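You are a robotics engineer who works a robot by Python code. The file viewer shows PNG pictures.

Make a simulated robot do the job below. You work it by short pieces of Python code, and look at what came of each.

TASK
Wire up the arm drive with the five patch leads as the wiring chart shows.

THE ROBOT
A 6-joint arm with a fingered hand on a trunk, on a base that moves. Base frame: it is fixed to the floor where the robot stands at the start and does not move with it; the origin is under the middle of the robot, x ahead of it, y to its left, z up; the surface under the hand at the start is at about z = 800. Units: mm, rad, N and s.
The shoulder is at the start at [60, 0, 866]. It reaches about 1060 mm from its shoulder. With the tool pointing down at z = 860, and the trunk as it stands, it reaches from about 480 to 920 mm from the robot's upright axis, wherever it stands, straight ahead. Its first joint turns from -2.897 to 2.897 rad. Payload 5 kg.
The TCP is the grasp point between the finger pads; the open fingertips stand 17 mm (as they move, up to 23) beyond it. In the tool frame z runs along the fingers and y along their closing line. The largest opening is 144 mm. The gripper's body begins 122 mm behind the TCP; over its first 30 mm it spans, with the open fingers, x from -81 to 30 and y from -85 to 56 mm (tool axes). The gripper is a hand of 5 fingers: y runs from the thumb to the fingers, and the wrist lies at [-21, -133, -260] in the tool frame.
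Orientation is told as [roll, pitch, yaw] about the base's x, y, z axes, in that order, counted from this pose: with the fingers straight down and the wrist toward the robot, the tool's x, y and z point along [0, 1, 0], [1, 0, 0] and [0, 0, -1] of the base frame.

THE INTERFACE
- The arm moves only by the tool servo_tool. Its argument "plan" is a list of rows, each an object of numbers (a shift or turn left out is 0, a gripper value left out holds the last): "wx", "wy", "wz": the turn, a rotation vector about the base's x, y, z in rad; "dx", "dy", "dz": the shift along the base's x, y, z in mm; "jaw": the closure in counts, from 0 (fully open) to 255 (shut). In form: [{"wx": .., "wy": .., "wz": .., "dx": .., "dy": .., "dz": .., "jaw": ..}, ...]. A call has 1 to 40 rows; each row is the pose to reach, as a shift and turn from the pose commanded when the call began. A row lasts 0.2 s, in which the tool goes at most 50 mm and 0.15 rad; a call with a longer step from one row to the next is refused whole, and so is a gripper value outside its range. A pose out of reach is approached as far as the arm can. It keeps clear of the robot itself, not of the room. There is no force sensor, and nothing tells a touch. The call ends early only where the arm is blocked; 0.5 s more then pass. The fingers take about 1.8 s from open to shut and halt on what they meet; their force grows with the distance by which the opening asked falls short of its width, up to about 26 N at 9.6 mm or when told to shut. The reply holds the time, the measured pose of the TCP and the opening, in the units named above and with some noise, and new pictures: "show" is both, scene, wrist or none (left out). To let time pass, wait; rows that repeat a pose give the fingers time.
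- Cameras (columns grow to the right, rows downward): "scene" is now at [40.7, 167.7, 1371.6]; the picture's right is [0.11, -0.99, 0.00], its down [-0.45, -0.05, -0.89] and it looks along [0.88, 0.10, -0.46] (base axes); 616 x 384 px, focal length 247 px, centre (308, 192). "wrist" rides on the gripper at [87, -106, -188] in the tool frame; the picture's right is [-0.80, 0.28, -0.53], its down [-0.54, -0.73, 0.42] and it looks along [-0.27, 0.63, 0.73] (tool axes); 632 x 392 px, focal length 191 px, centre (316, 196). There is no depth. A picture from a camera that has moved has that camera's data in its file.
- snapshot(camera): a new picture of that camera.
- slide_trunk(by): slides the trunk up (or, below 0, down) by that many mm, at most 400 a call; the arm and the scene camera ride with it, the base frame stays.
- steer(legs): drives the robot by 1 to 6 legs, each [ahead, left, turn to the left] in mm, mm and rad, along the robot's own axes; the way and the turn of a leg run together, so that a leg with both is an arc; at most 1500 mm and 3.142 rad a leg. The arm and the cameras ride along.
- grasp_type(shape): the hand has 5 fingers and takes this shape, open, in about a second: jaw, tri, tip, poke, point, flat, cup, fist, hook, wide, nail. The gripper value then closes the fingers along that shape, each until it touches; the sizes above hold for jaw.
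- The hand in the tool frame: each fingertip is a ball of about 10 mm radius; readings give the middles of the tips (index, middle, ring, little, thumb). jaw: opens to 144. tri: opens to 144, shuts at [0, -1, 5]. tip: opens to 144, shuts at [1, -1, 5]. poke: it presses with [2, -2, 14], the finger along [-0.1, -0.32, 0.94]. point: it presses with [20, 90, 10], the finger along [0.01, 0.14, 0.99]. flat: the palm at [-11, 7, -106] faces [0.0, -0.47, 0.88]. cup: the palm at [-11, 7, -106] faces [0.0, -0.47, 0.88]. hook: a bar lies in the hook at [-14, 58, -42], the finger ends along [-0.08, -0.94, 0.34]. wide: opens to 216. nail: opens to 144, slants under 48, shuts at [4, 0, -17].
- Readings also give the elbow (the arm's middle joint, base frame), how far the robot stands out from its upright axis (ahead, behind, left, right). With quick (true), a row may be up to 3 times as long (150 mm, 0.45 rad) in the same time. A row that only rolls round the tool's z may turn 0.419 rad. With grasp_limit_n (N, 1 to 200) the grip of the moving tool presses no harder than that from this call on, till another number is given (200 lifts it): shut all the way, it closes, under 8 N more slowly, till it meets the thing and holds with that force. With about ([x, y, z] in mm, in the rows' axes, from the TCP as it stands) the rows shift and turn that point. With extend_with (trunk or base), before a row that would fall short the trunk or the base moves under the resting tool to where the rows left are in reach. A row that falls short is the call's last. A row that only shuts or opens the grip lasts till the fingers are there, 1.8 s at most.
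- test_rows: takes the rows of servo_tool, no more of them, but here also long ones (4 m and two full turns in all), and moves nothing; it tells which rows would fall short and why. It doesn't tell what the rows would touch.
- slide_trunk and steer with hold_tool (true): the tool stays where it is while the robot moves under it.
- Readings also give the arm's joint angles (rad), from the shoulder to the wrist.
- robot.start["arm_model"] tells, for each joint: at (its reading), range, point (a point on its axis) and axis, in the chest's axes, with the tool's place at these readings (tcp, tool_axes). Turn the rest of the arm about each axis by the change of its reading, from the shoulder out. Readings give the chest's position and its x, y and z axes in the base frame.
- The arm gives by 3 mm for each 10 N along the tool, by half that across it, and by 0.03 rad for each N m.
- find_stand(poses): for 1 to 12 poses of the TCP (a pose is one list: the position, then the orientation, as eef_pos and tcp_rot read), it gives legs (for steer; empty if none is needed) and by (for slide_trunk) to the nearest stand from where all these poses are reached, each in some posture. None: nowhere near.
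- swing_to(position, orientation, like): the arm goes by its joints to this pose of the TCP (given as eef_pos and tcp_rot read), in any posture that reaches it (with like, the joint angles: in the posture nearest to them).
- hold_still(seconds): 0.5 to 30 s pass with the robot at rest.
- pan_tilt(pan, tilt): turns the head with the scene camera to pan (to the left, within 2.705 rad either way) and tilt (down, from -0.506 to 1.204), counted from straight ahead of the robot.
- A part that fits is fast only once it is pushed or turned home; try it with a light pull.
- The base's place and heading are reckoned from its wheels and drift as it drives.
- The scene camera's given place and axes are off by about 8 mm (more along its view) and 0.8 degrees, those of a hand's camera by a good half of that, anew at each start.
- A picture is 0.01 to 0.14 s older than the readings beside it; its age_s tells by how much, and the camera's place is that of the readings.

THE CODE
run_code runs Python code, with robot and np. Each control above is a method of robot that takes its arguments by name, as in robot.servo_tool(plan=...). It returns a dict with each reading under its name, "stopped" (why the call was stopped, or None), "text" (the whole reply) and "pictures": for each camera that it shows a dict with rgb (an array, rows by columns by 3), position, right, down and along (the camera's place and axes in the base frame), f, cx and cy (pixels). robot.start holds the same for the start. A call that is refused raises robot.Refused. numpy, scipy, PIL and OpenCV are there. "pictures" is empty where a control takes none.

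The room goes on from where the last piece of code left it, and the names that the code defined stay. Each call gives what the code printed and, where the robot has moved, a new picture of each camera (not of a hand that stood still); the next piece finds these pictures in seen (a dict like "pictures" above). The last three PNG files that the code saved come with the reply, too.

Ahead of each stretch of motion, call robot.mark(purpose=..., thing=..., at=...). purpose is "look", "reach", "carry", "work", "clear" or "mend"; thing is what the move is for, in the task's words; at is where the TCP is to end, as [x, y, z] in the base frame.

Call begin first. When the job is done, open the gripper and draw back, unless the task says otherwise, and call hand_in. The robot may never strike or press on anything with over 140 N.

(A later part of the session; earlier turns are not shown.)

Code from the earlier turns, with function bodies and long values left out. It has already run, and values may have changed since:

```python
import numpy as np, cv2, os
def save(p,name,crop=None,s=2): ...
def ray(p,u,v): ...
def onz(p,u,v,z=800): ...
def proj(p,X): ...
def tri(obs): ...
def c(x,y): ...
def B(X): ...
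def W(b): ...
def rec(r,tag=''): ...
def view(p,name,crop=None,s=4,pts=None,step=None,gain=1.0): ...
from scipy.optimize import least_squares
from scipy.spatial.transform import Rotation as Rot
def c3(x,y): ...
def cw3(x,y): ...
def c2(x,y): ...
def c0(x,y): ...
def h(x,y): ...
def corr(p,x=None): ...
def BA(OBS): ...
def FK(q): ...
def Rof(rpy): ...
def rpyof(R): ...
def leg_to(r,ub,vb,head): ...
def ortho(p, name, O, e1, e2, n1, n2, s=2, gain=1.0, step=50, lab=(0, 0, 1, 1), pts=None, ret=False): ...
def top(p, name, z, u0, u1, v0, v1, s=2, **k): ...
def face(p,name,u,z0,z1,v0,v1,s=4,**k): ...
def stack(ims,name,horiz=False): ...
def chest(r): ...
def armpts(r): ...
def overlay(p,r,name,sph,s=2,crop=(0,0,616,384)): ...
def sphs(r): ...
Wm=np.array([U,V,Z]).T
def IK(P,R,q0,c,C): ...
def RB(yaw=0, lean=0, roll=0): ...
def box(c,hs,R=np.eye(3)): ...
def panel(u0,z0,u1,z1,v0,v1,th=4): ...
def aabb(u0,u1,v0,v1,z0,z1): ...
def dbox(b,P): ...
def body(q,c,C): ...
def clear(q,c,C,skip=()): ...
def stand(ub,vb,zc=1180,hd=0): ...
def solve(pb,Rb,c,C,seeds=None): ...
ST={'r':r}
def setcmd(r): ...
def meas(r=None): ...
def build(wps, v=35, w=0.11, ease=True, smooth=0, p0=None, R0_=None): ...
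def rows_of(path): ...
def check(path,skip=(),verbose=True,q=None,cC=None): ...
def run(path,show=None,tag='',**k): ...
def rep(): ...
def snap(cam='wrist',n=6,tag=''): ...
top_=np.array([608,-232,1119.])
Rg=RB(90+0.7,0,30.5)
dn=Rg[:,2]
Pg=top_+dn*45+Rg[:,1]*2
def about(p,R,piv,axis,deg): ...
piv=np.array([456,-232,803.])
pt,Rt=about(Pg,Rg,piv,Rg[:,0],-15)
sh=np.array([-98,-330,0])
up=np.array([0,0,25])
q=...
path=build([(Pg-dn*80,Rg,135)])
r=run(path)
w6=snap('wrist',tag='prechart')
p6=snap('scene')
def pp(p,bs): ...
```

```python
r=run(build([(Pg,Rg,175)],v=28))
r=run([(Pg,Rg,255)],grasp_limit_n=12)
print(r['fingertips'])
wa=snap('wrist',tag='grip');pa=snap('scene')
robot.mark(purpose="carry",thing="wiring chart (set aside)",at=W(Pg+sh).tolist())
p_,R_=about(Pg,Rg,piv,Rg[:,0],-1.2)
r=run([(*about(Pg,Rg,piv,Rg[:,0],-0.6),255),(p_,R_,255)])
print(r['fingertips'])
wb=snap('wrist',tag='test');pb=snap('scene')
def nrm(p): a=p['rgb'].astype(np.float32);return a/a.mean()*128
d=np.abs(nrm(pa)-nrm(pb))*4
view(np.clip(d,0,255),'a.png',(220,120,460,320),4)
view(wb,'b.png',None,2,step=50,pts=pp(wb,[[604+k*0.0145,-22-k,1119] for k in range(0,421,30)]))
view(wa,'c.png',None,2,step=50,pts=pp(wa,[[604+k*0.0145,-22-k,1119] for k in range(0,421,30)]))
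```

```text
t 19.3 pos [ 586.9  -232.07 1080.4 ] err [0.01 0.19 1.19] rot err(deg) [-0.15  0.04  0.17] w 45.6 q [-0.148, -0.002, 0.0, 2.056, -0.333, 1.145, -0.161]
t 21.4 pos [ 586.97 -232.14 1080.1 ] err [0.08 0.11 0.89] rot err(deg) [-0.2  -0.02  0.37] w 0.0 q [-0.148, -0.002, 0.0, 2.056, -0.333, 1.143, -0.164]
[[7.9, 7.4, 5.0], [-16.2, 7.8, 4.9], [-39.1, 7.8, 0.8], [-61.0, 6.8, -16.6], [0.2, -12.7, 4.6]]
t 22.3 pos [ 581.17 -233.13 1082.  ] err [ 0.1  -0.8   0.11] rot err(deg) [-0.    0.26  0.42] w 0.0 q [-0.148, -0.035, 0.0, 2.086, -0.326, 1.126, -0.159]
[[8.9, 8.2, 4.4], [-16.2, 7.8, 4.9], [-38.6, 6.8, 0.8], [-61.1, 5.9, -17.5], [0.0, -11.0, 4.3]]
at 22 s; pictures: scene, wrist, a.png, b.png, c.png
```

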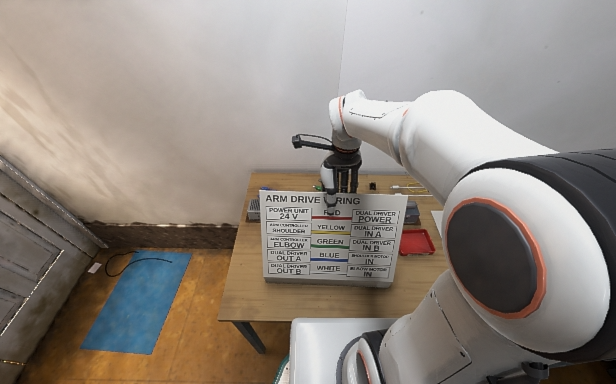

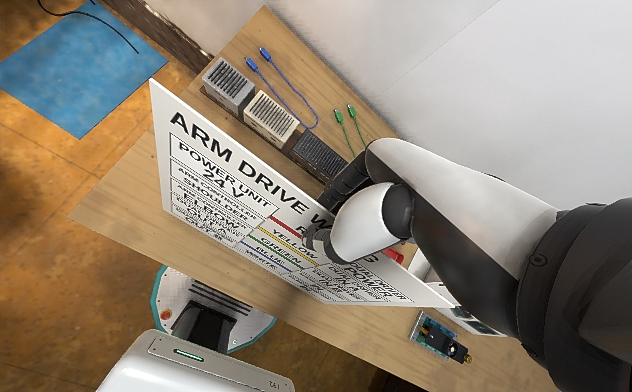

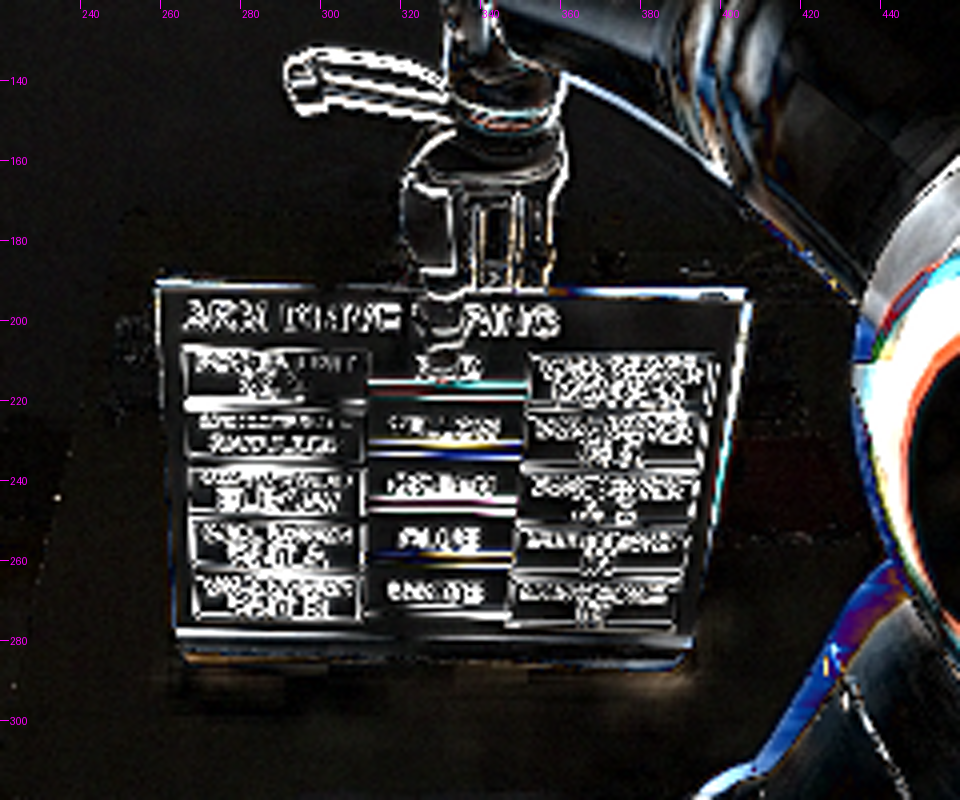

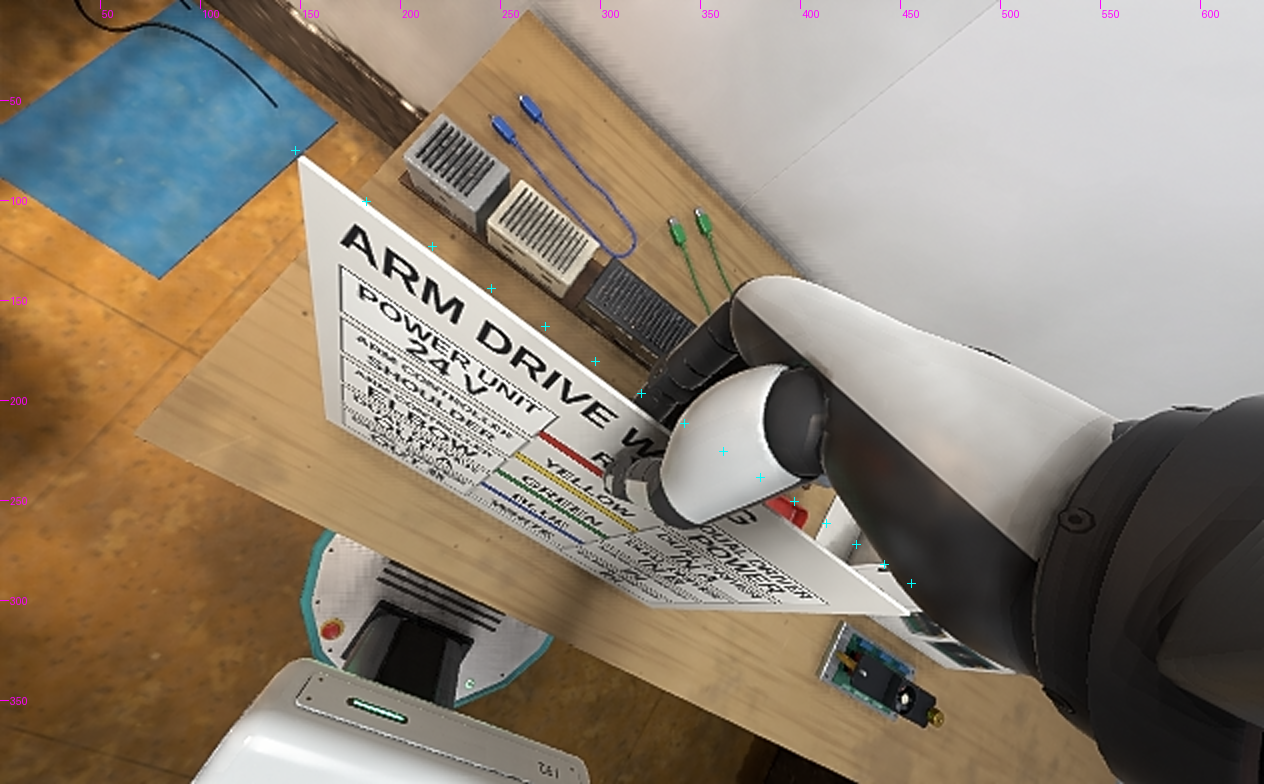

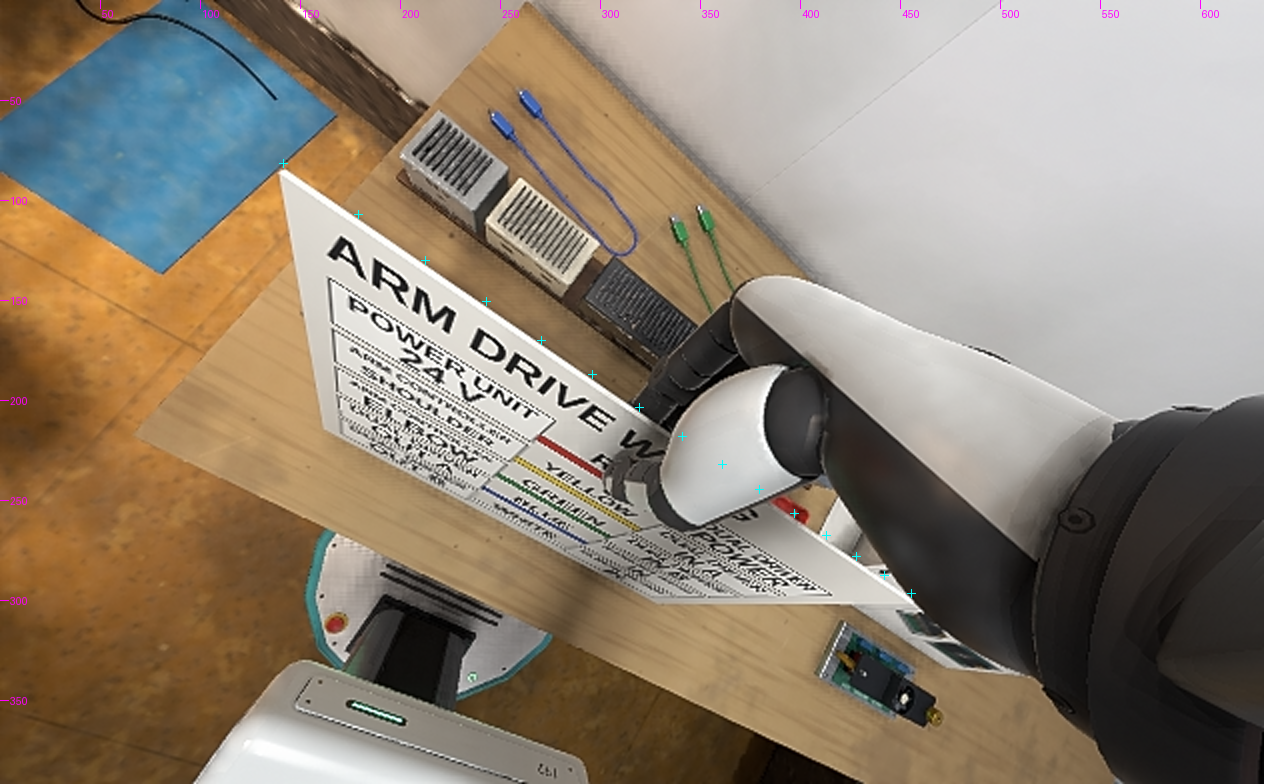

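```python
pt,Rt=about(Pg,Rg,piv,Rg[:,0],-12)
pm,Rm=about(Pg,Rg,piv,Rg[:,0],-6.5)
r=run(build([(pm,Rm),(pt,Rt),(pt+[0,0,20],Rt)],v=16,w=0.06),grasp_limit_n=22)
print(r['fingertips'])
wb=snap('wrist',tag='lift');pb=snap('scene')
view(pb,'a.png',(220,100,460,340),4)
```

```text
t 24.1 pos [ 525.88 -232.99 1119.6 ] err [-0.73  0.   -0.79] rot err(deg) [-0.11  0.12  0.06] w 0.0 q [-0.206, -0.389, 0.0, 2.316, -0.367, 1.054, -0.044]
[[8.8, 9.1, 6.3], [-15.2, 7.5, 5.0], [-38.1, 6.2, 0.4], [-59.8, 5.5, -16.8], [0.9, -10.0, 4.5]]
at 24 s; pictures: scene, wrist, a.png
```

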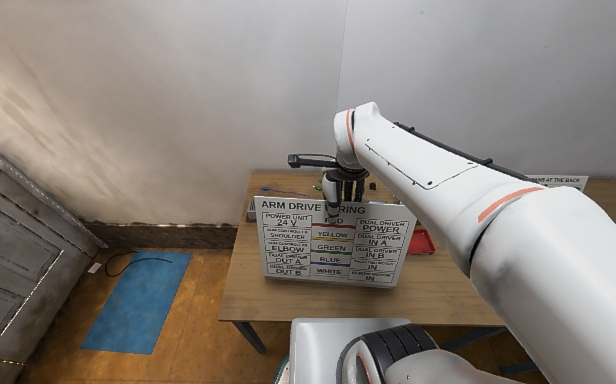

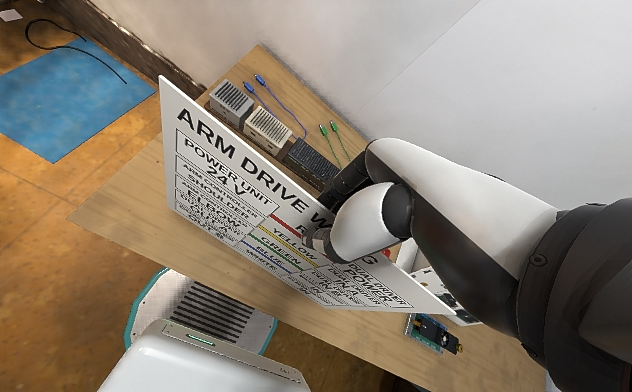

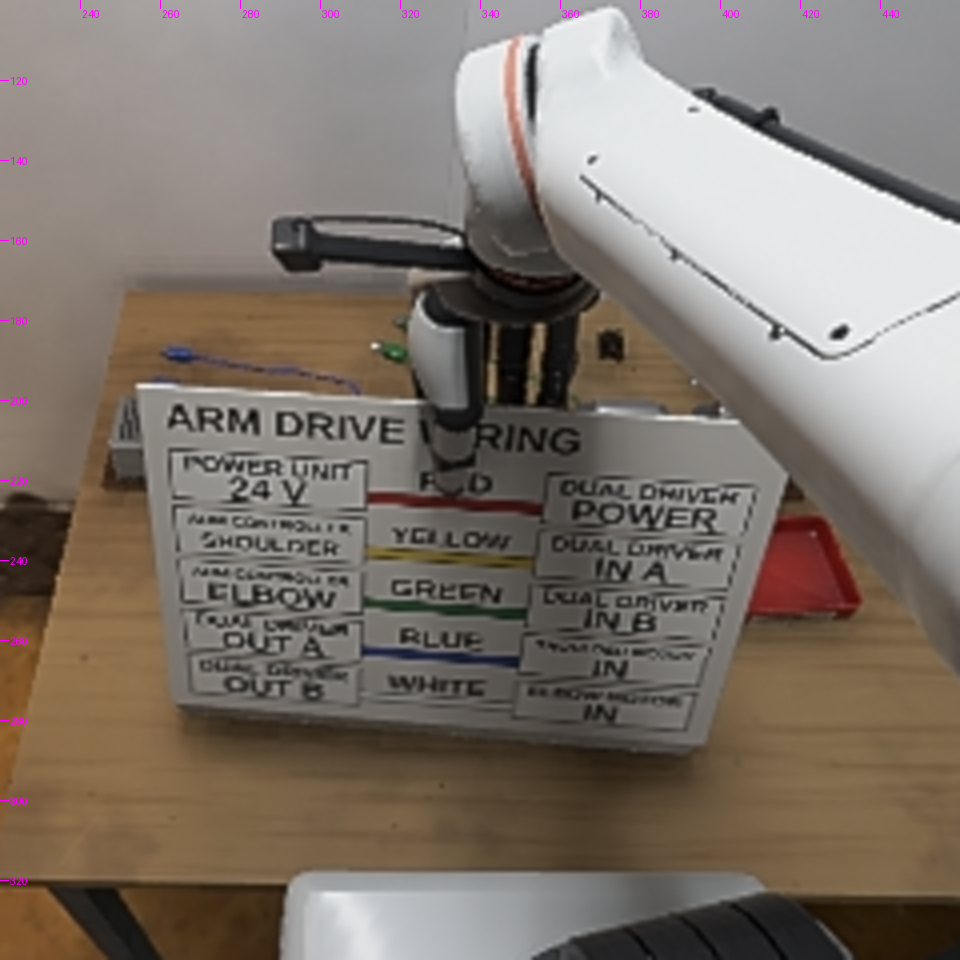

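```python
CH=dict(TL=(603,-23,1119),TR=(610,-442,1119),FLu=(451,-25,864),FRu=(458,-444,864),FL=(453,-25,803),FR=(460,-444,803),BL=(636,-21,803),BR=(643,-440,803),redR=(566,-290,1052.5),blueR=(494.5,-291,925),blueL=(491,-174.5,928))
CH={k:np.array(v,float) for k,v in CH.items()};CH0=np.array([530,-233,960.])
def fitchart(obs,x0=np.zeros(6)):
    def T(x,P): return Rot.from_rotvec(x[:3]).as_matrix()@(P-CH0)+CH0+x[3:]
    f=lambda x:np.concatenate([proj(corr(p),W(T(x,CH[n])))-uv for p,n,uv in obs])
    s=least_squares(f,x0,x_scale=[.01,.01,.01,1,1,1]);print('rot',np.degrees(s.x[:3]),'t',s.x[3:],'rms',np.sqrt(np.mean(s.fun**2)))
    print({k:np.round(T(s.x,v)).tolist() for k,v in CH.items() if k in('FL','FR','BL','BR','TL','TR')});return s.x,T
cb=lambda x,y:np.array([220+x/4,100+y/4])
x,T=fitchart([(pb,'TL',cb(137,385)),(pb,'FLu',cb(177,704)),(pb,'FRu',cb(706,745)),(pb,'redR',cb(543,509)),(pb,'blueR',cb(520,662)),(pb,'blueL',cb(362,652)),(wb,'TL',np.array([159.5,76])),(wb,'TR',np.array([452,314])),(wb,'FLu',np.array([168,207])),(wb,'FRu',np.array([324,309]))])
```

```text
rot [ -1.17 -12.62  -5.13] t [-37.18  -0.5   28.65] rms 1.219554150476263
{'TL': [548.0, -26.0, 1158.0], 'TR': [517.0, -444.0, 1163.0], 'FL': [471.0, -24.0, 816.0], 'FR': [440.0, -442.0, 822.0], 'BL': [649.0, -36.0, 856.0], 'BR': [618.0, -454.0, 862.0]}
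at 24 s; pictures: none, as the robot has not moved
```

```python
Rc=Rot.from_rotvec(x[:3]).as_matrix()
# hand pose relative to the chart in its original place
Rh0=Rc.T@ST['R'];ph0=Rc.T@(ST['p']-CH0-x[3:])+CH0;print(ph0,Pg)
sh=np.array([-92,-322,0.]);ax_=np.array([-0.015,1,0])
def hp(tilt,lift,sh): 
    p,R=about(ph0,Rh0,piv,ax_,tilt);return p+sh+[0,0,lift],R
path=build([hp(-12,28,sh*[0.8,0.3,0]),hp(-12,26,sh*[1,0.92,0]),hp(-12,10,sh),(*hp(-12,0,sh),None,12),(*hp(-6,0,sh),None,16),(*hp(-1,0,sh),None,12)],v=30,w=0.06,smooth=1)
check(path,('chart','foot'))
r=run(path)
wb=snap('wrist',tag='set');pb=snap('scene')
view(pb,'a.png',(300,130,560,350),4)
```

```text
[ 591.65 -230.8  1081.2 ] [ 586.89 -232.26 1079.21]
rows 19 maxdq 0.16 qend [ 0.7  -0.01  0.    2.06 -0.21  1.22 -1.18] bad [] {}
t 26.6 pos [ 448.66 -406.8  1130.2 ] err [-46.12 146.08  46.68] rot err(deg) [ -0.15 -10.69   0.25] w 0.0 q [0.492, -0.555, 0.0, 2.405, -0.134, 1.234, -1.014]
at 27 s; pictures: scene, wrist, a.png
```

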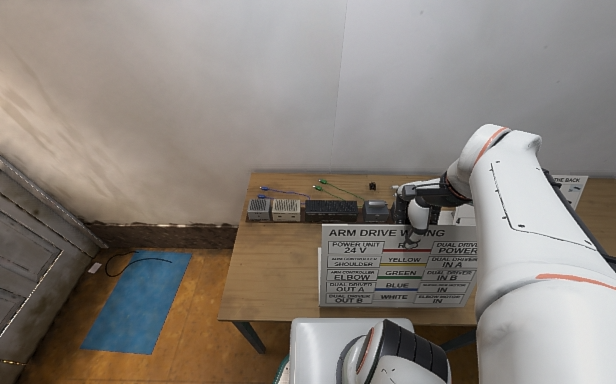

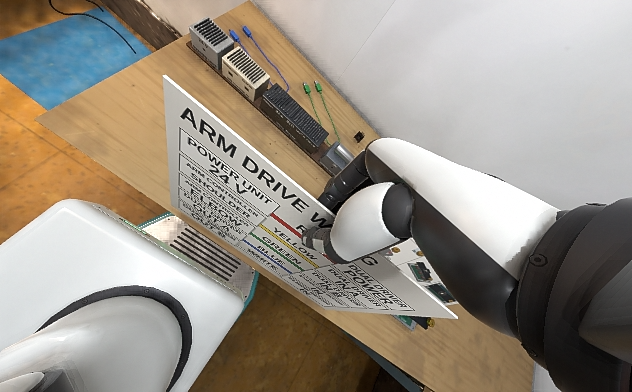

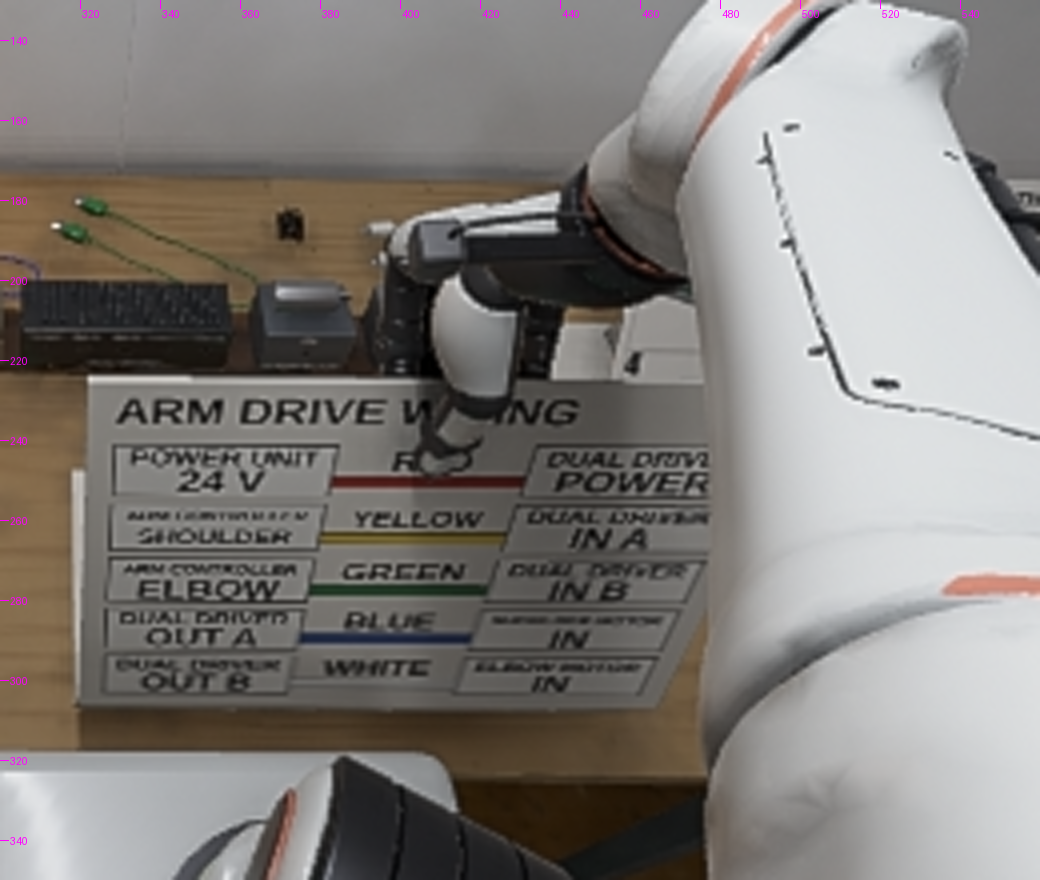

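```python
print(r['text']);print(r.keys())
for i,a in enumerate(path): print(i,a[0])
```

```text
time_s: 26.6
eef_pos: [604.9, 29.6, 1130.2]
tcp_rot: [0.01, 0.339, 0.896]
width: 0.0
shape: jaw
fingertips: [[7.5, 9.0, 5.5], [-14.8, 6.5, 5.2], [-39.1, 4.4, 0.0], [-59.8, 5.5, -16.8], [0.9, -10.0, 4.5]]
joint angles: [0.492, -0.555, 0.0, 2.405, -0.134, 1.234, -1.014]
elbow: [212.2, -135.1, 1497.0]
out of reach, approached as far as the arm can: row 8 (row 8: the arm would meet the robot's body; short by 12.0 mm and 0.0 rad)
joints allow a turn about the tool's z of: [4.189, 0.0]
trunk travel left (down, up): [-583.0, 7.0]
robot x, y, heading: [317.8, -131.8, 0.795]
stands out: [419.0, 319.0, 319.0, 319.0]
chest position: [316.3, -133.4, 1173.6]
chest axes: [[0.7021, 0.7121, 0.0], [-0.7121, 0.7021, -0.0003], [-0.0002, 0.0002, 1.0]]
head pan, tilt: [0.0, 0.852]
dict_keys(['stopped', 'text', 'time_s', 'eef_pos', 'tcp_rot', 'width', 'shape', 'fingertips', 'joint angles', 'elbow', 'out of reach, approached as far as the arm can', "joints allow a turn about the tool's z of", 'trunk travel left (down, up)', 'robot x, y, heading', 'stands out', 'chest position', 'chest axes', 'head pan, tilt', 'pictures'])
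0 [ 518.27 -244.44 1121.7 ]
1 [ 504.39 -263.53 1123.89]
2 [ 487.72 -286.43 1126.52]
3 [ 471.66 -309.56 1129.02]
4 [ 459.71 -334.28 1130.67]
5 [ 454.19 -361.47 1130.99]
6 [ 451.58 -389.79 1130.71]
7 [ 448.97 -418.11 1130.43]
8 [ 446.36 -446.43 1130.14]
9 [ 443.75 -474.75 1129.86]
10 [ 441.22 -502.95 1129.13]
11 [ 439.42 -529.64 1124.32]
12 [ 439.49 -548.   1113.86]
13 [ 444.39 -553.63 1103.97]
14 [ 455.87 -553.46 1098.11]
15 [ 469.3  -553.26 1093.7 ]
16 [ 480.76 -553.08 1089.33]
17 [ 489.52 -552.95 1085.7 ]
18 [ 494.78 -552.87 1083.52]
at 27 s; pictures: none, as the robot has not moved
```

```python
KEY='out of reach, approached as far as the arm can'
setcmd(r);ST['jaw']=255
def test(path):
    t=robot.test_rows(plan=rows_of(path[:40]));return t['text']
def run(path,show=None,tag='',**k):
    for i in range(0,len(path),40):
        pp=path[i:i+40];kw=dict(k)
        if show and i+40>=len(path): kw['show']=show
        r=rec(robot.servo_tool(plan=rows_of(pp),**kw),tag)
        ST['r']=r;ST['p'],ST['R'],ST['jaw']=pp[-1]
        if r['stopped'] or KEY in r:
            print('STOPPED',r['stopped'],r.get(KEY));setcmd(r);break
    rep();return r
for du,tl in [(0,-12),(20,-12),(10,-10),(25,-10),(35,-10)]:
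    path=build([hp(tl,28,np.array([-92+du,-200,0])),hp(tl,26,np.array([-92+du,-322,0])),hp(tl,10,sh),(*hp(tl,0,sh),None,12),(*hp(-6,0,sh),None,16),(*hp(-1,0,sh),None,12)],v=30,w=0.06,smooth=1)
    print(du,tl,test(path))
```

```text
0 -12 would fall short: row 1, 2, 3, 4, 5, 6, 7, 8, 9, 10, 11, 12, 13 (row 1: the arm would meet the robot's body; short by 13.0 mm and 0.0 rad; another posture of the arm reaches the last pose; with extend_with the robot looks for a place from which the rows are in reach)
fingertips at the last pose, as now bent (base frame): [[738.0, -31.0, 1075.0], [755.0, -47.0, 1076.0], [774.0, -62.0, 1080.0], [796.0, -69.0, 1094.0], [733.0, -48.0, 1086.0]]
20 -12 would fall short: row 1, 2, 3, 4, 5, 6, 7, 8, 9, 10, 11, 12, 13 (row 1: the arm would meet the robot's body; short by 12.0 mm and 0.0 rad; another posture of the arm reaches the last pose; with extend_with the robot looks for a place from which the rows are in reach)
fingertips at the last pose, as now bent (base frame): [[738.0, -31.0, 1075.0], [755.0, -47.0, 1076.0], [774.0, -62.0, 1080.0], [796.0, -69.0, 1094.0], [733.0, -48.0, 1086.0]]
10 -10 would fall short: row 1, 2, 3, 4, 5, 6, 7, 8, 9, 10, 11, 12 (row 1: the arm would meet the robot's body; short by 12.0 mm and 0.017 rad; another posture of the arm reaches the last pose; with extend_with the robot looks for a place from which the rows are in reach)
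fingertips at the last pose, as now bent (base frame): [[738.0, -31.0, 1075.0], [755.0, -47.0, 1076.0], [774.0, -62.0, 1080.0], [796.0, -69.0, 1094.0], [733.0, -48.0, 1086.0]]
25 -10 would fall short: row 1, 2, 3, 4, 5, 6, 7, 8, 9, 10, 11, 12, 13 (row 1: the arm would meet the robot's body; short by 8.0 mm and 0.0 rad; another posture of the arm reaches the last pose; with extend_with the robot looks for a place from which the rows are in reach)
fingertips at the last pose, as now bent (base frame): [[738.0, -31.0, 1075.0], [755.0, -47.0, 1076.0], [774.0, -62.0, 1080.0], [796.0, -69.0, 1094.0], [733.0, -48.0, 1086.0]]
35 -10 would fall short: row 2, 3, 4, 5, 6, 7, 8, 9, 10, 11, 12, 13 (row 2: the arm would meet the robot's body; short by 21.0 mm and 0.017 rad; another posture of the arm reaches the last pose; with extend_with the robot looks for a place from which the rows are in reach)
fingertips at the last pose, as now bent (base frame): [[738.0, -31.0, 1075.0], [755.0, -47.0, 1076.0], [774.0, -62.0, 1080.0], [796.0, -69.0, 1094.0], [733.0, -48.0, 1086.0]]
at 27 s; pictures: scene, wrist
```

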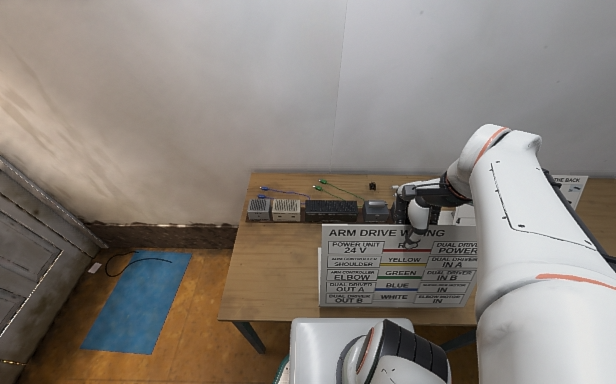

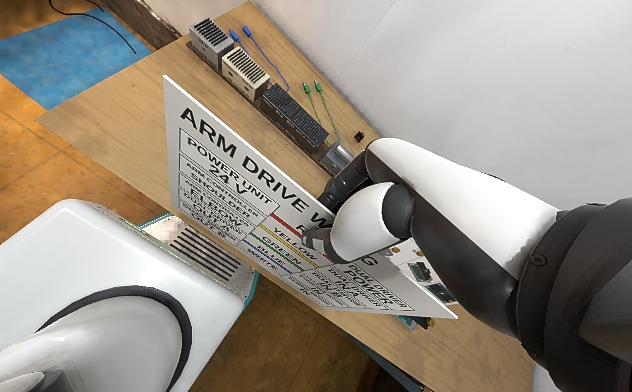

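```python
for dv in (-200,-250,-322):
  for du in (0,30,60,90):
    for tl in (-12,-6,-1):
        p,R=hp(tl,20,np.array([-92+du,dv,0]));q,e=IK(W(p),Wm@R,ST['r']['joint angles'],*chest(ST['r']))
        t=test([(hp(-12,28,np.array([20,-170,0]))[0],ST['R'],255),(p+[80,0,0],R,255),(p,R,255)])
        print(dv,du,tl,q[[0,1,3]],t[:90].replace('\n',' '))
```

```text
-200 0 -12 [ 0.6  -0.54  2.41] would fall short: row 3 (row 3: the arm would meet the robot's body; short by 40.0 mm and 
-200 0 -6 [ 0.49 -0.36  2.3 ] every row is in reach fingertips at the last pose, as now bent (base frame): [[634.0, 38.0
-200 0 -1 [ 0.42 -0.21  2.21] every row is in reach fingertips at the last pose, as now bent (base frame): [[651.0, 55.0
-200 30 -12 [ 0.54 -0.45  2.36] would fall short: row 3 (row 3: the arm would meet the robot's body; short by 10.0 mm and 
-200 30 -6 [ 0.45 -0.28  2.24] every row is in reach fingertips at the last pose, as now bent (base frame): [[656.0, 59.0
-200 30 -1 [ 0.39 -0.13  2.13] every row is in reach fingertips at the last pose, as now bent (base frame): [[672.0, 76.0
-200 60 -12 [ 0.49 -0.37  2.29] every row is in reach fingertips at the last pose, as now bent (base frame): [[656.0, 58.0
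-200 60 -6 [ 0.41 -0.2   2.17] every row is in reach fingertips at the last pose, as now bent (base frame): [[677.0, 80.0
-200 60 -1 [ 0.36 -0.06  2.05] every row is in reach fingertips at the last pose, as now bent (base frame): [[694.0, 97.0
-200 90 -12 [ 0.45 -0.29  2.23] every row is in reach fingertips at the last pose, as now bent (base frame): [[677.0, 80.0
-200 90 -6 [ 0.38 -0.12  2.09] every row is in reach fingertips at the last pose, as now bent (base frame): [[698.0, 101.
-200 90 -1 [0.34 0.02 1.97] every row is in reach fingertips at the last pose, as now bent (base frame): [[715.0, 118.
-250 0 -12 [ 0.75 -0.43  2.34] would fall short: row 3 (row 3: the arm would meet the robot's body; short by 4.0 mm and 0
-250 0 -6 [ 0.62 -0.28  2.24] every row is in reach fingertips at the last pose, as now bent (base frame): [[670.0, 2.0,
-250 0 -1 [ 0.54 -0.15  2.15] every row is in reach fingertips at the last pose, as now bent (base frame): [[687.0, 19.0
-250 30 -12 [ 0.68 -0.36  2.29] every row is in reach fingertips at the last pose, as now bent (base frame): [[670.0, 2.0,
-250 30 -6 [ 0.57 -0.21  2.17] every row is in reach fingertips at the last pose, as now bent (base frame): [[691.0, 23.0
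-250 30 -1 [ 0.5  -0.07  2.07] every row is in reach fingertips at the last pose, as now bent (base frame): [[708.0, 41.0
-250 60 -12 [ 0.63 -0.29  2.23] every row is in reach fingertips at the last pose, as now bent (base frame): [[691.0, 23.0
-250 60 -6 [ 0.53 -0.13  2.11] every row is in reach fingertips at the last pose, as now bent (base frame): [[712.0, 45.0
-250 60 -1 [ 0.47 -0.    2.  ] every row is in reach fingertips at the last pose, as now bent (base frame): [[729.0, 62.0
-250 90 -12 [ 0.58 -0.21  2.16] every row is in reach fingertips at the last pose, as now bent (base frame): [[713.0, 44.0
-250 90 -6 [ 0.49 -0.06  2.03] every row is in reach fingertips at the last pose, as now bent (base frame): [[733.0, 66.0
-250 90 -1 [0.44 0.07 1.91] every row is in reach fingertips at the last pose, as now bent (base frame): [[750.0, 83.0
-322 0 -12 [ 0.9  -0.27  2.21] every row is in reach fingertips at the last pose, as now bent (base frame): [[700.0, -70.
-322 0 -6 [ 0.78 -0.15  2.12] every row is in reach fingertips at the last pose, as now bent (base frame): [[721.0, -49.
-322 0 -1 [ 0.69 -0.03  2.03] every row is in reach fingertips at the last pose, as now bent (base frame): [[738.0, -31.
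-322 30 -12 [ 0.84 -0.21  2.16] every row is in reach fingertips at the last pose, as now bent (base frame): [[721.0, -49.
-322 30 -6 [ 0.72 -0.08  2.06] every row is in reach fingertips at the last pose, as now bent (base frame): [[742.0, -28.
-322 30 -1 [0.65 0.03 1.96] every row is in reach fingertips at the last pose, as now bent (base frame): [[759.0, -10.
-322 60 -12 [ 0.78 -0.15  2.11] every row is in reach fingertips at the last pose, as now bent (base frame): [[742.0, -28.
-322 60 -6 [ 0.68 -0.02  1.99] every row is in reach fingertips at the last pose, as now bent (base frame): [[763.0, -6.0
-322 60 -1 [0.61 0.1  1.88] every row is in reach fingertips at the last pose, as now bent (base frame): [[780.0, 11.0
-322 90 -12 [ 0.73 -0.09  2.05] every row is in reach fingertips at the last pose, as now bent (base frame): [[763.0, -7.0
-322 90 -6 [0.64 0.05 1.92] every row is in reach fingertips at the last pose, as now bent (base frame): [[784.0, 15.0
-322 90 -1 [0.57 0.17 1.8 ] every row is in reach fingertips at the last pose, as now bent (base frame): [[801.0, 32.0
at 27 s; pictures: scene, wrist
```

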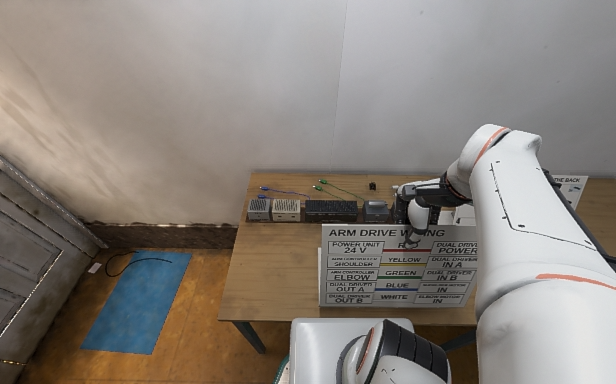

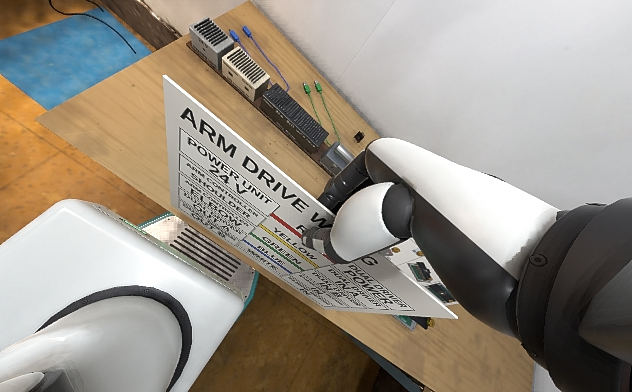

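```python
path=build([hp(-7,28,np.array([-72,-195,0])),hp(-8,26,np.array([-88,-300,0])),hp(-9,10,sh),(*hp(-9,0,sh),None,12),(*hp(-5,0,sh),None,14),(*hp(-1,0,sh),None,12)],v=28,w=0.06,smooth=1)
t=test(path);print(t[:100])
if t.startswith('every'):
    r=run(path)
    wb=snap('wrist',tag='set');pb=snap('scene')
    view(pb,'a.png',(300,130,560,350),4)
```

```text
every row is in reach
fingertips at the last pose, as now bent (base frame): [[738.0, -31.0, 1075.0]
t 29.5 pos [ 495.82 -552.82 1091.1 ] err [1.05 0.06 7.58] rot err(deg) [ 0.05 -0.46 -0.54] w 0.0 q [0.691, -0.019, 0.0, 2.049, -0.211, 1.229, -1.173]
at 29 s; pictures: scene, wrist, a.png
```

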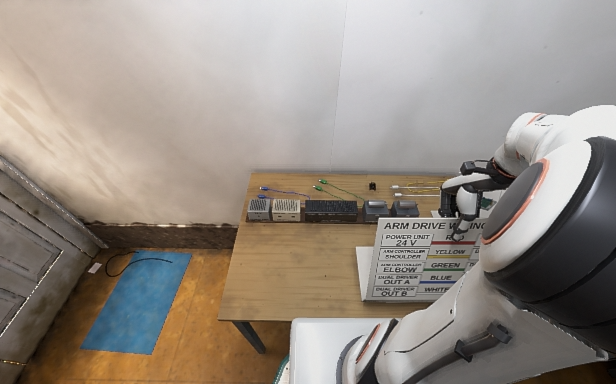

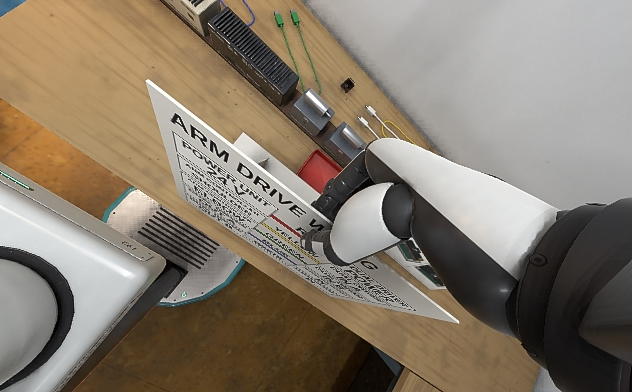

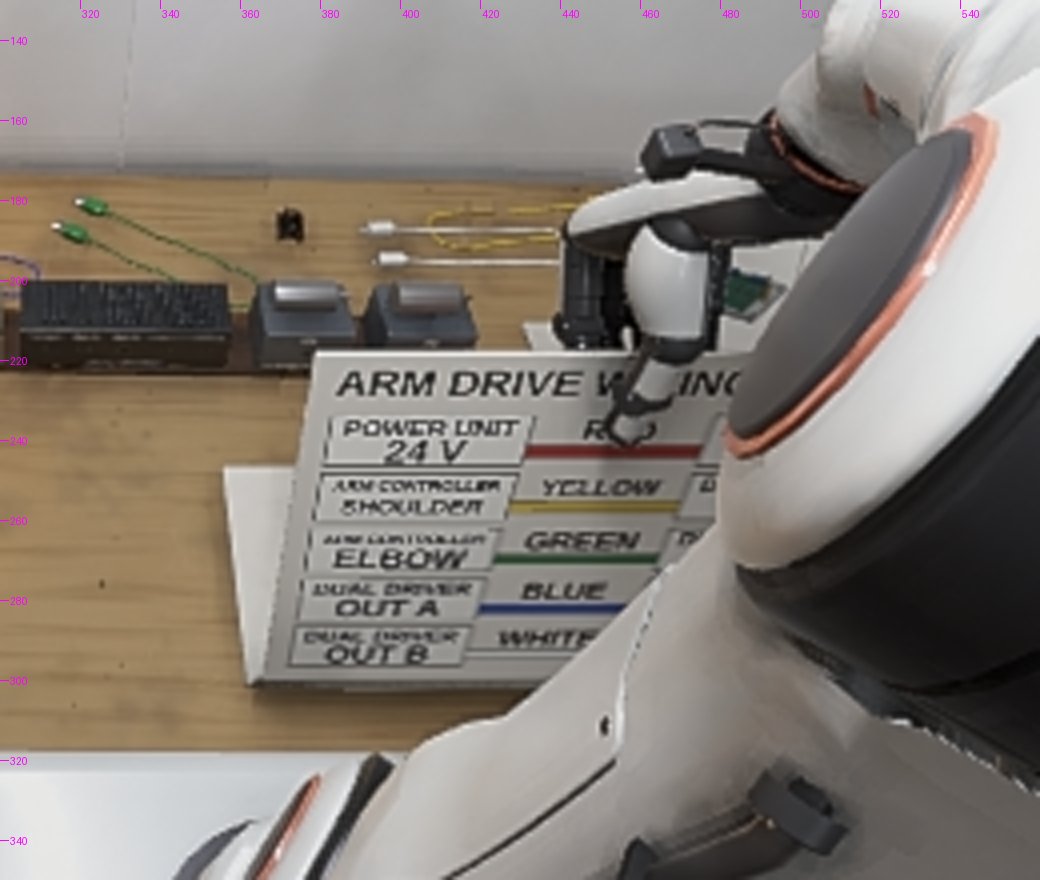

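```python
cb=lambda x,y:np.array([300+x/4,130+y/4])
x2,T=fitchart([(pb,'TL',cb(314,352)),(pb,'FLu',cb(262,681)),(pb,'BL',cb(224,468)),(pb,'redR',cb(700,452)),(pb,'blueL',cb(480,608)),(wb,'TL',np.array([146,79.5])),(wb,'TR',np.array([459,322.5])),(wb,'FLu',np.array([180,199])),(wb,'BL',np.array([243,132.5]))],np.r_[0,0,0,-90,-320,0])
view(wb,'a.png',(130,60,480,340),4)
```

```text
rot [-0.   -9.28 -0.08] t [ -75.65 -321.35    9.73] rms 0.8891843983833664
{'TL': [501.0, -344.0, 1138.0], 'TR': [507.0, -763.0, 1140.0], 'FL': [404.0, -346.0, 802.0], 'FR': [410.0, -765.0, 803.0], 'BL': [585.0, -343.0, 832.0], 'BR': [591.0, -762.0, 833.0]}
at 29 s; pictures: a.png
```

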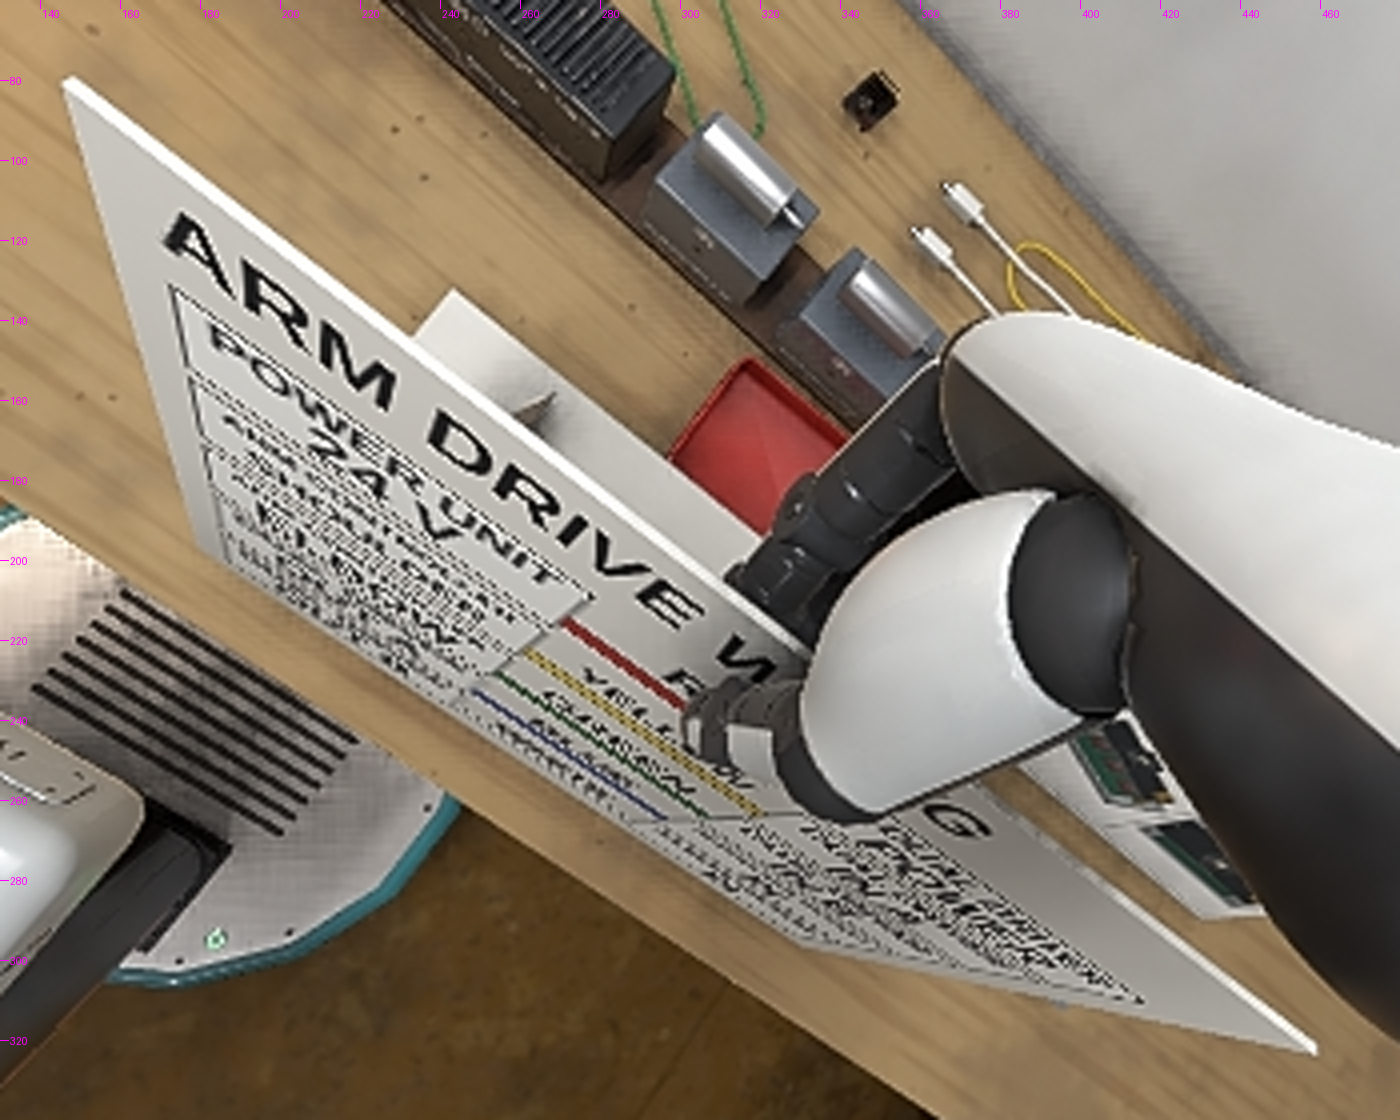

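```python
robot.mark(purpose="mend",thing="wiring chart (set aside clear of the tray)",at=W([497,-553,1075]).tolist())
pm,Rm=meas();R_=ST['R']
path=build([(pm+[-4,0,12],R_,None,14),(pm+[-50,0,12],R_,None,18),(pm+[-52,0,2],R_,None,10)],smooth=1)
t=test(path);print(t[:100])
if t.startswith('every'):
    r=run(path)
    wb=snap('wrist',tag='set');pb=snap('scene')
    view(pb,'a.png',(300,130,560,350),4);view(wb,'b.png',(130,60,480,340),4)
```

```text
every row is in reach
fingertips at the last pose, as now bent (base frame): [[699.0, -69.0, 1087.0]
t 31.3 pos [ 444.98 -553.31 1093.7 ] err [ 1.16 -0.49  0.6 ] rot err(deg) [ 0.22 -0.26 -0.31] w 0.0 q [0.78, -0.126, 0.0, 2.152, -0.211, 1.251, -1.274]
at 31 s; pictures: scene, wrist, a.png, b.png
```

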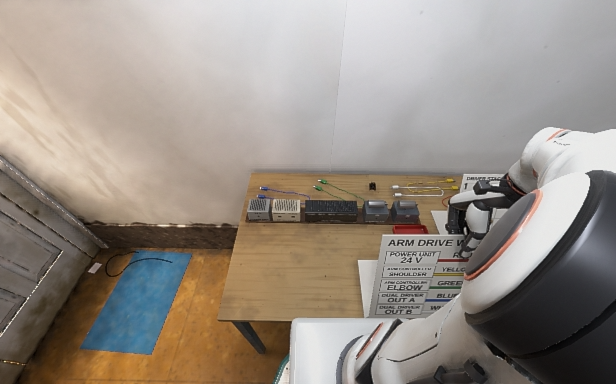

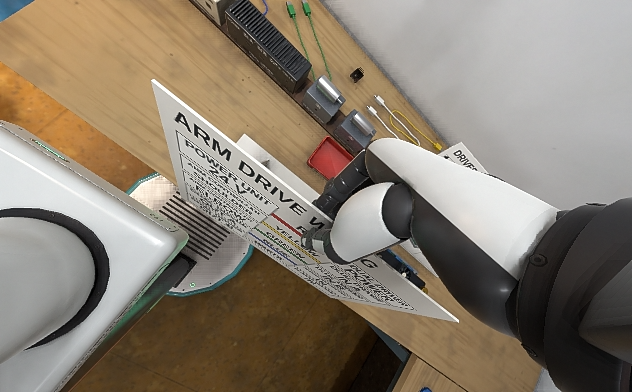

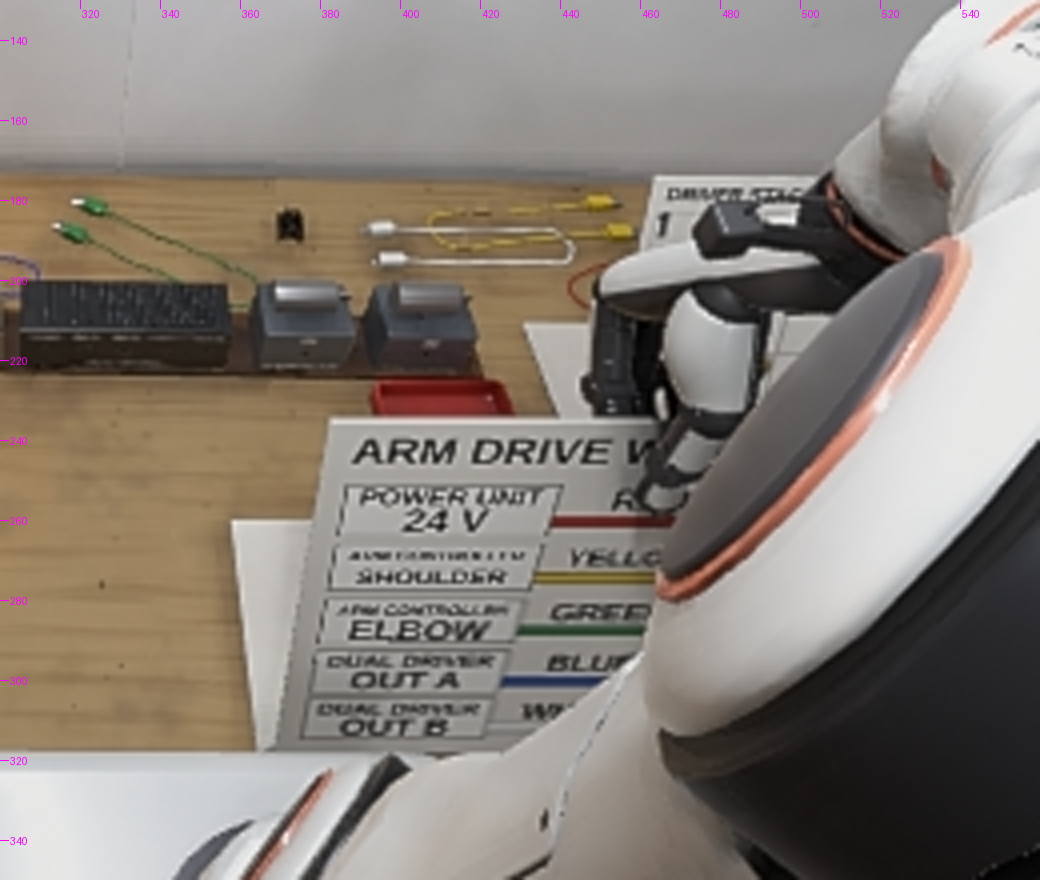

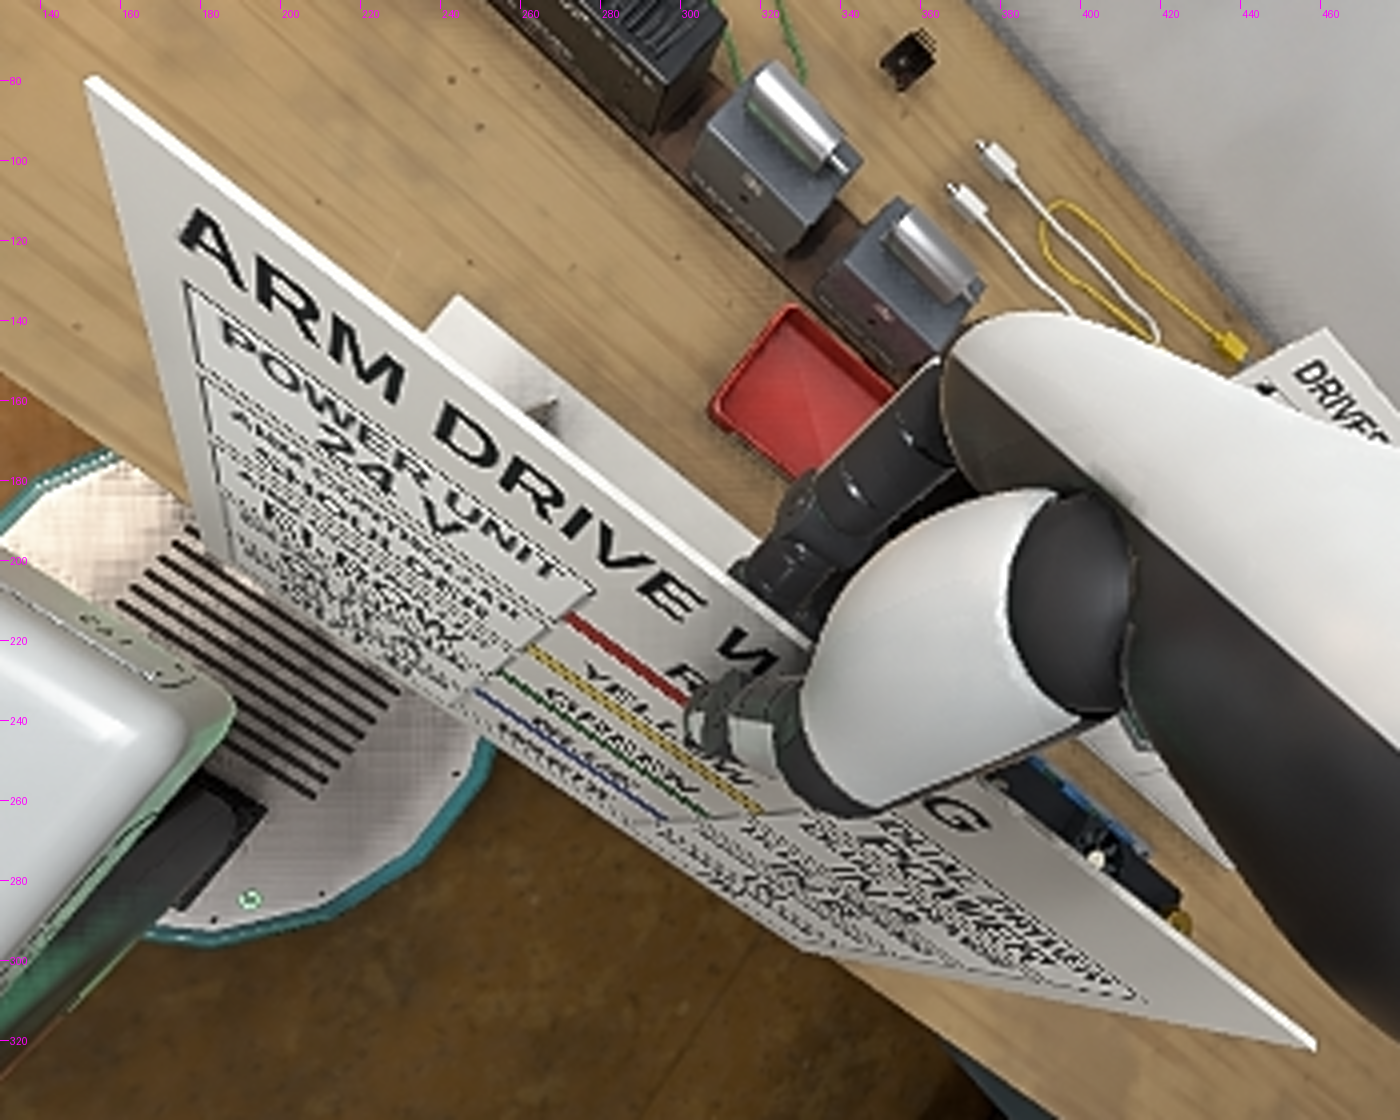

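```python
cwb=lambda x,y:np.array([130+x/4,60+y/4])
x3,T=fitchart([(pb,'TL',cb(330,420)),(pb,'BL',cb(232,521)),(pb,'blueL',cb(503,681)),(wb,'TL',cwb(85,80)),(wb,'TR',cwb(1315,1050)),(wb,'FLu',cwb(208,556)),(wb,'BL',cwb(458,295)),(wb,'redR',cwb(700,715))][:-1],np.r_[0,-.15,0,-120,-320,10])
fe=(T(x3,CH['FL'])+T(x3,CH['FR']))/2;tl=-np.degrees(x3[1]);print(fe,tl)
dz=803-fe[2];fe[2]=803
pm=ST['p']+[0,0,min(dz,0)]
robot.mark(purpose="carry",thing="wiring chart (set aside)",at=W(about(pm,ST['R'],fe,ax_,tl)[0]).tolist())
path=build([(pm,ST['R'],None,8),(*about(pm,ST['R'],fe,ax_,tl/2),None,14),(*about(pm,ST['R'],fe,ax_,tl-0.3),None,12)],w=0.06)
t=test(path);print(t[:100])
if t.startswith('every') and fe[0]>348:
    r=run(path)
    wb=snap('wrist',tag='set');pb=snap('scene')
    view(pb,'a.png',(300,130,560,350),4);view(wb,'b.png',(130,60,480,340),4)
```

```text
rot [-0.39 -8.92 -0.35] t [-125.86 -324.85    8.39] rms 0.9809957548102546
{'TL': [453.0, -347.0, 1135.0], 'TR': [457.0, -766.0, 1139.0], 'FL': [354.0, -351.0, 800.0], 'FR': [358.0, -770.0, 804.0], 'BL': [535.0, -348.0, 828.0], 'BR': [539.0, -767.0, 832.0]}
[ 355.85 -560.08  801.9 ] 8.918022429313435
every row is in reach
fingertips at the last pose, as now bent (base frame): [[729.0, -38.0, 1069.0]
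t 33.4 pos [ 487.34 -551.83 1076.8 ] err [1.04 0.35 0.17] rot err(deg) [ 0.21 -0.47 -0.15] w 0.0 q [0.642, 0.07, 0.0, 1.997, -0.349, 1.323, -1.107]
at 33 s; pictures: scene, wrist, a.png, b.png
```

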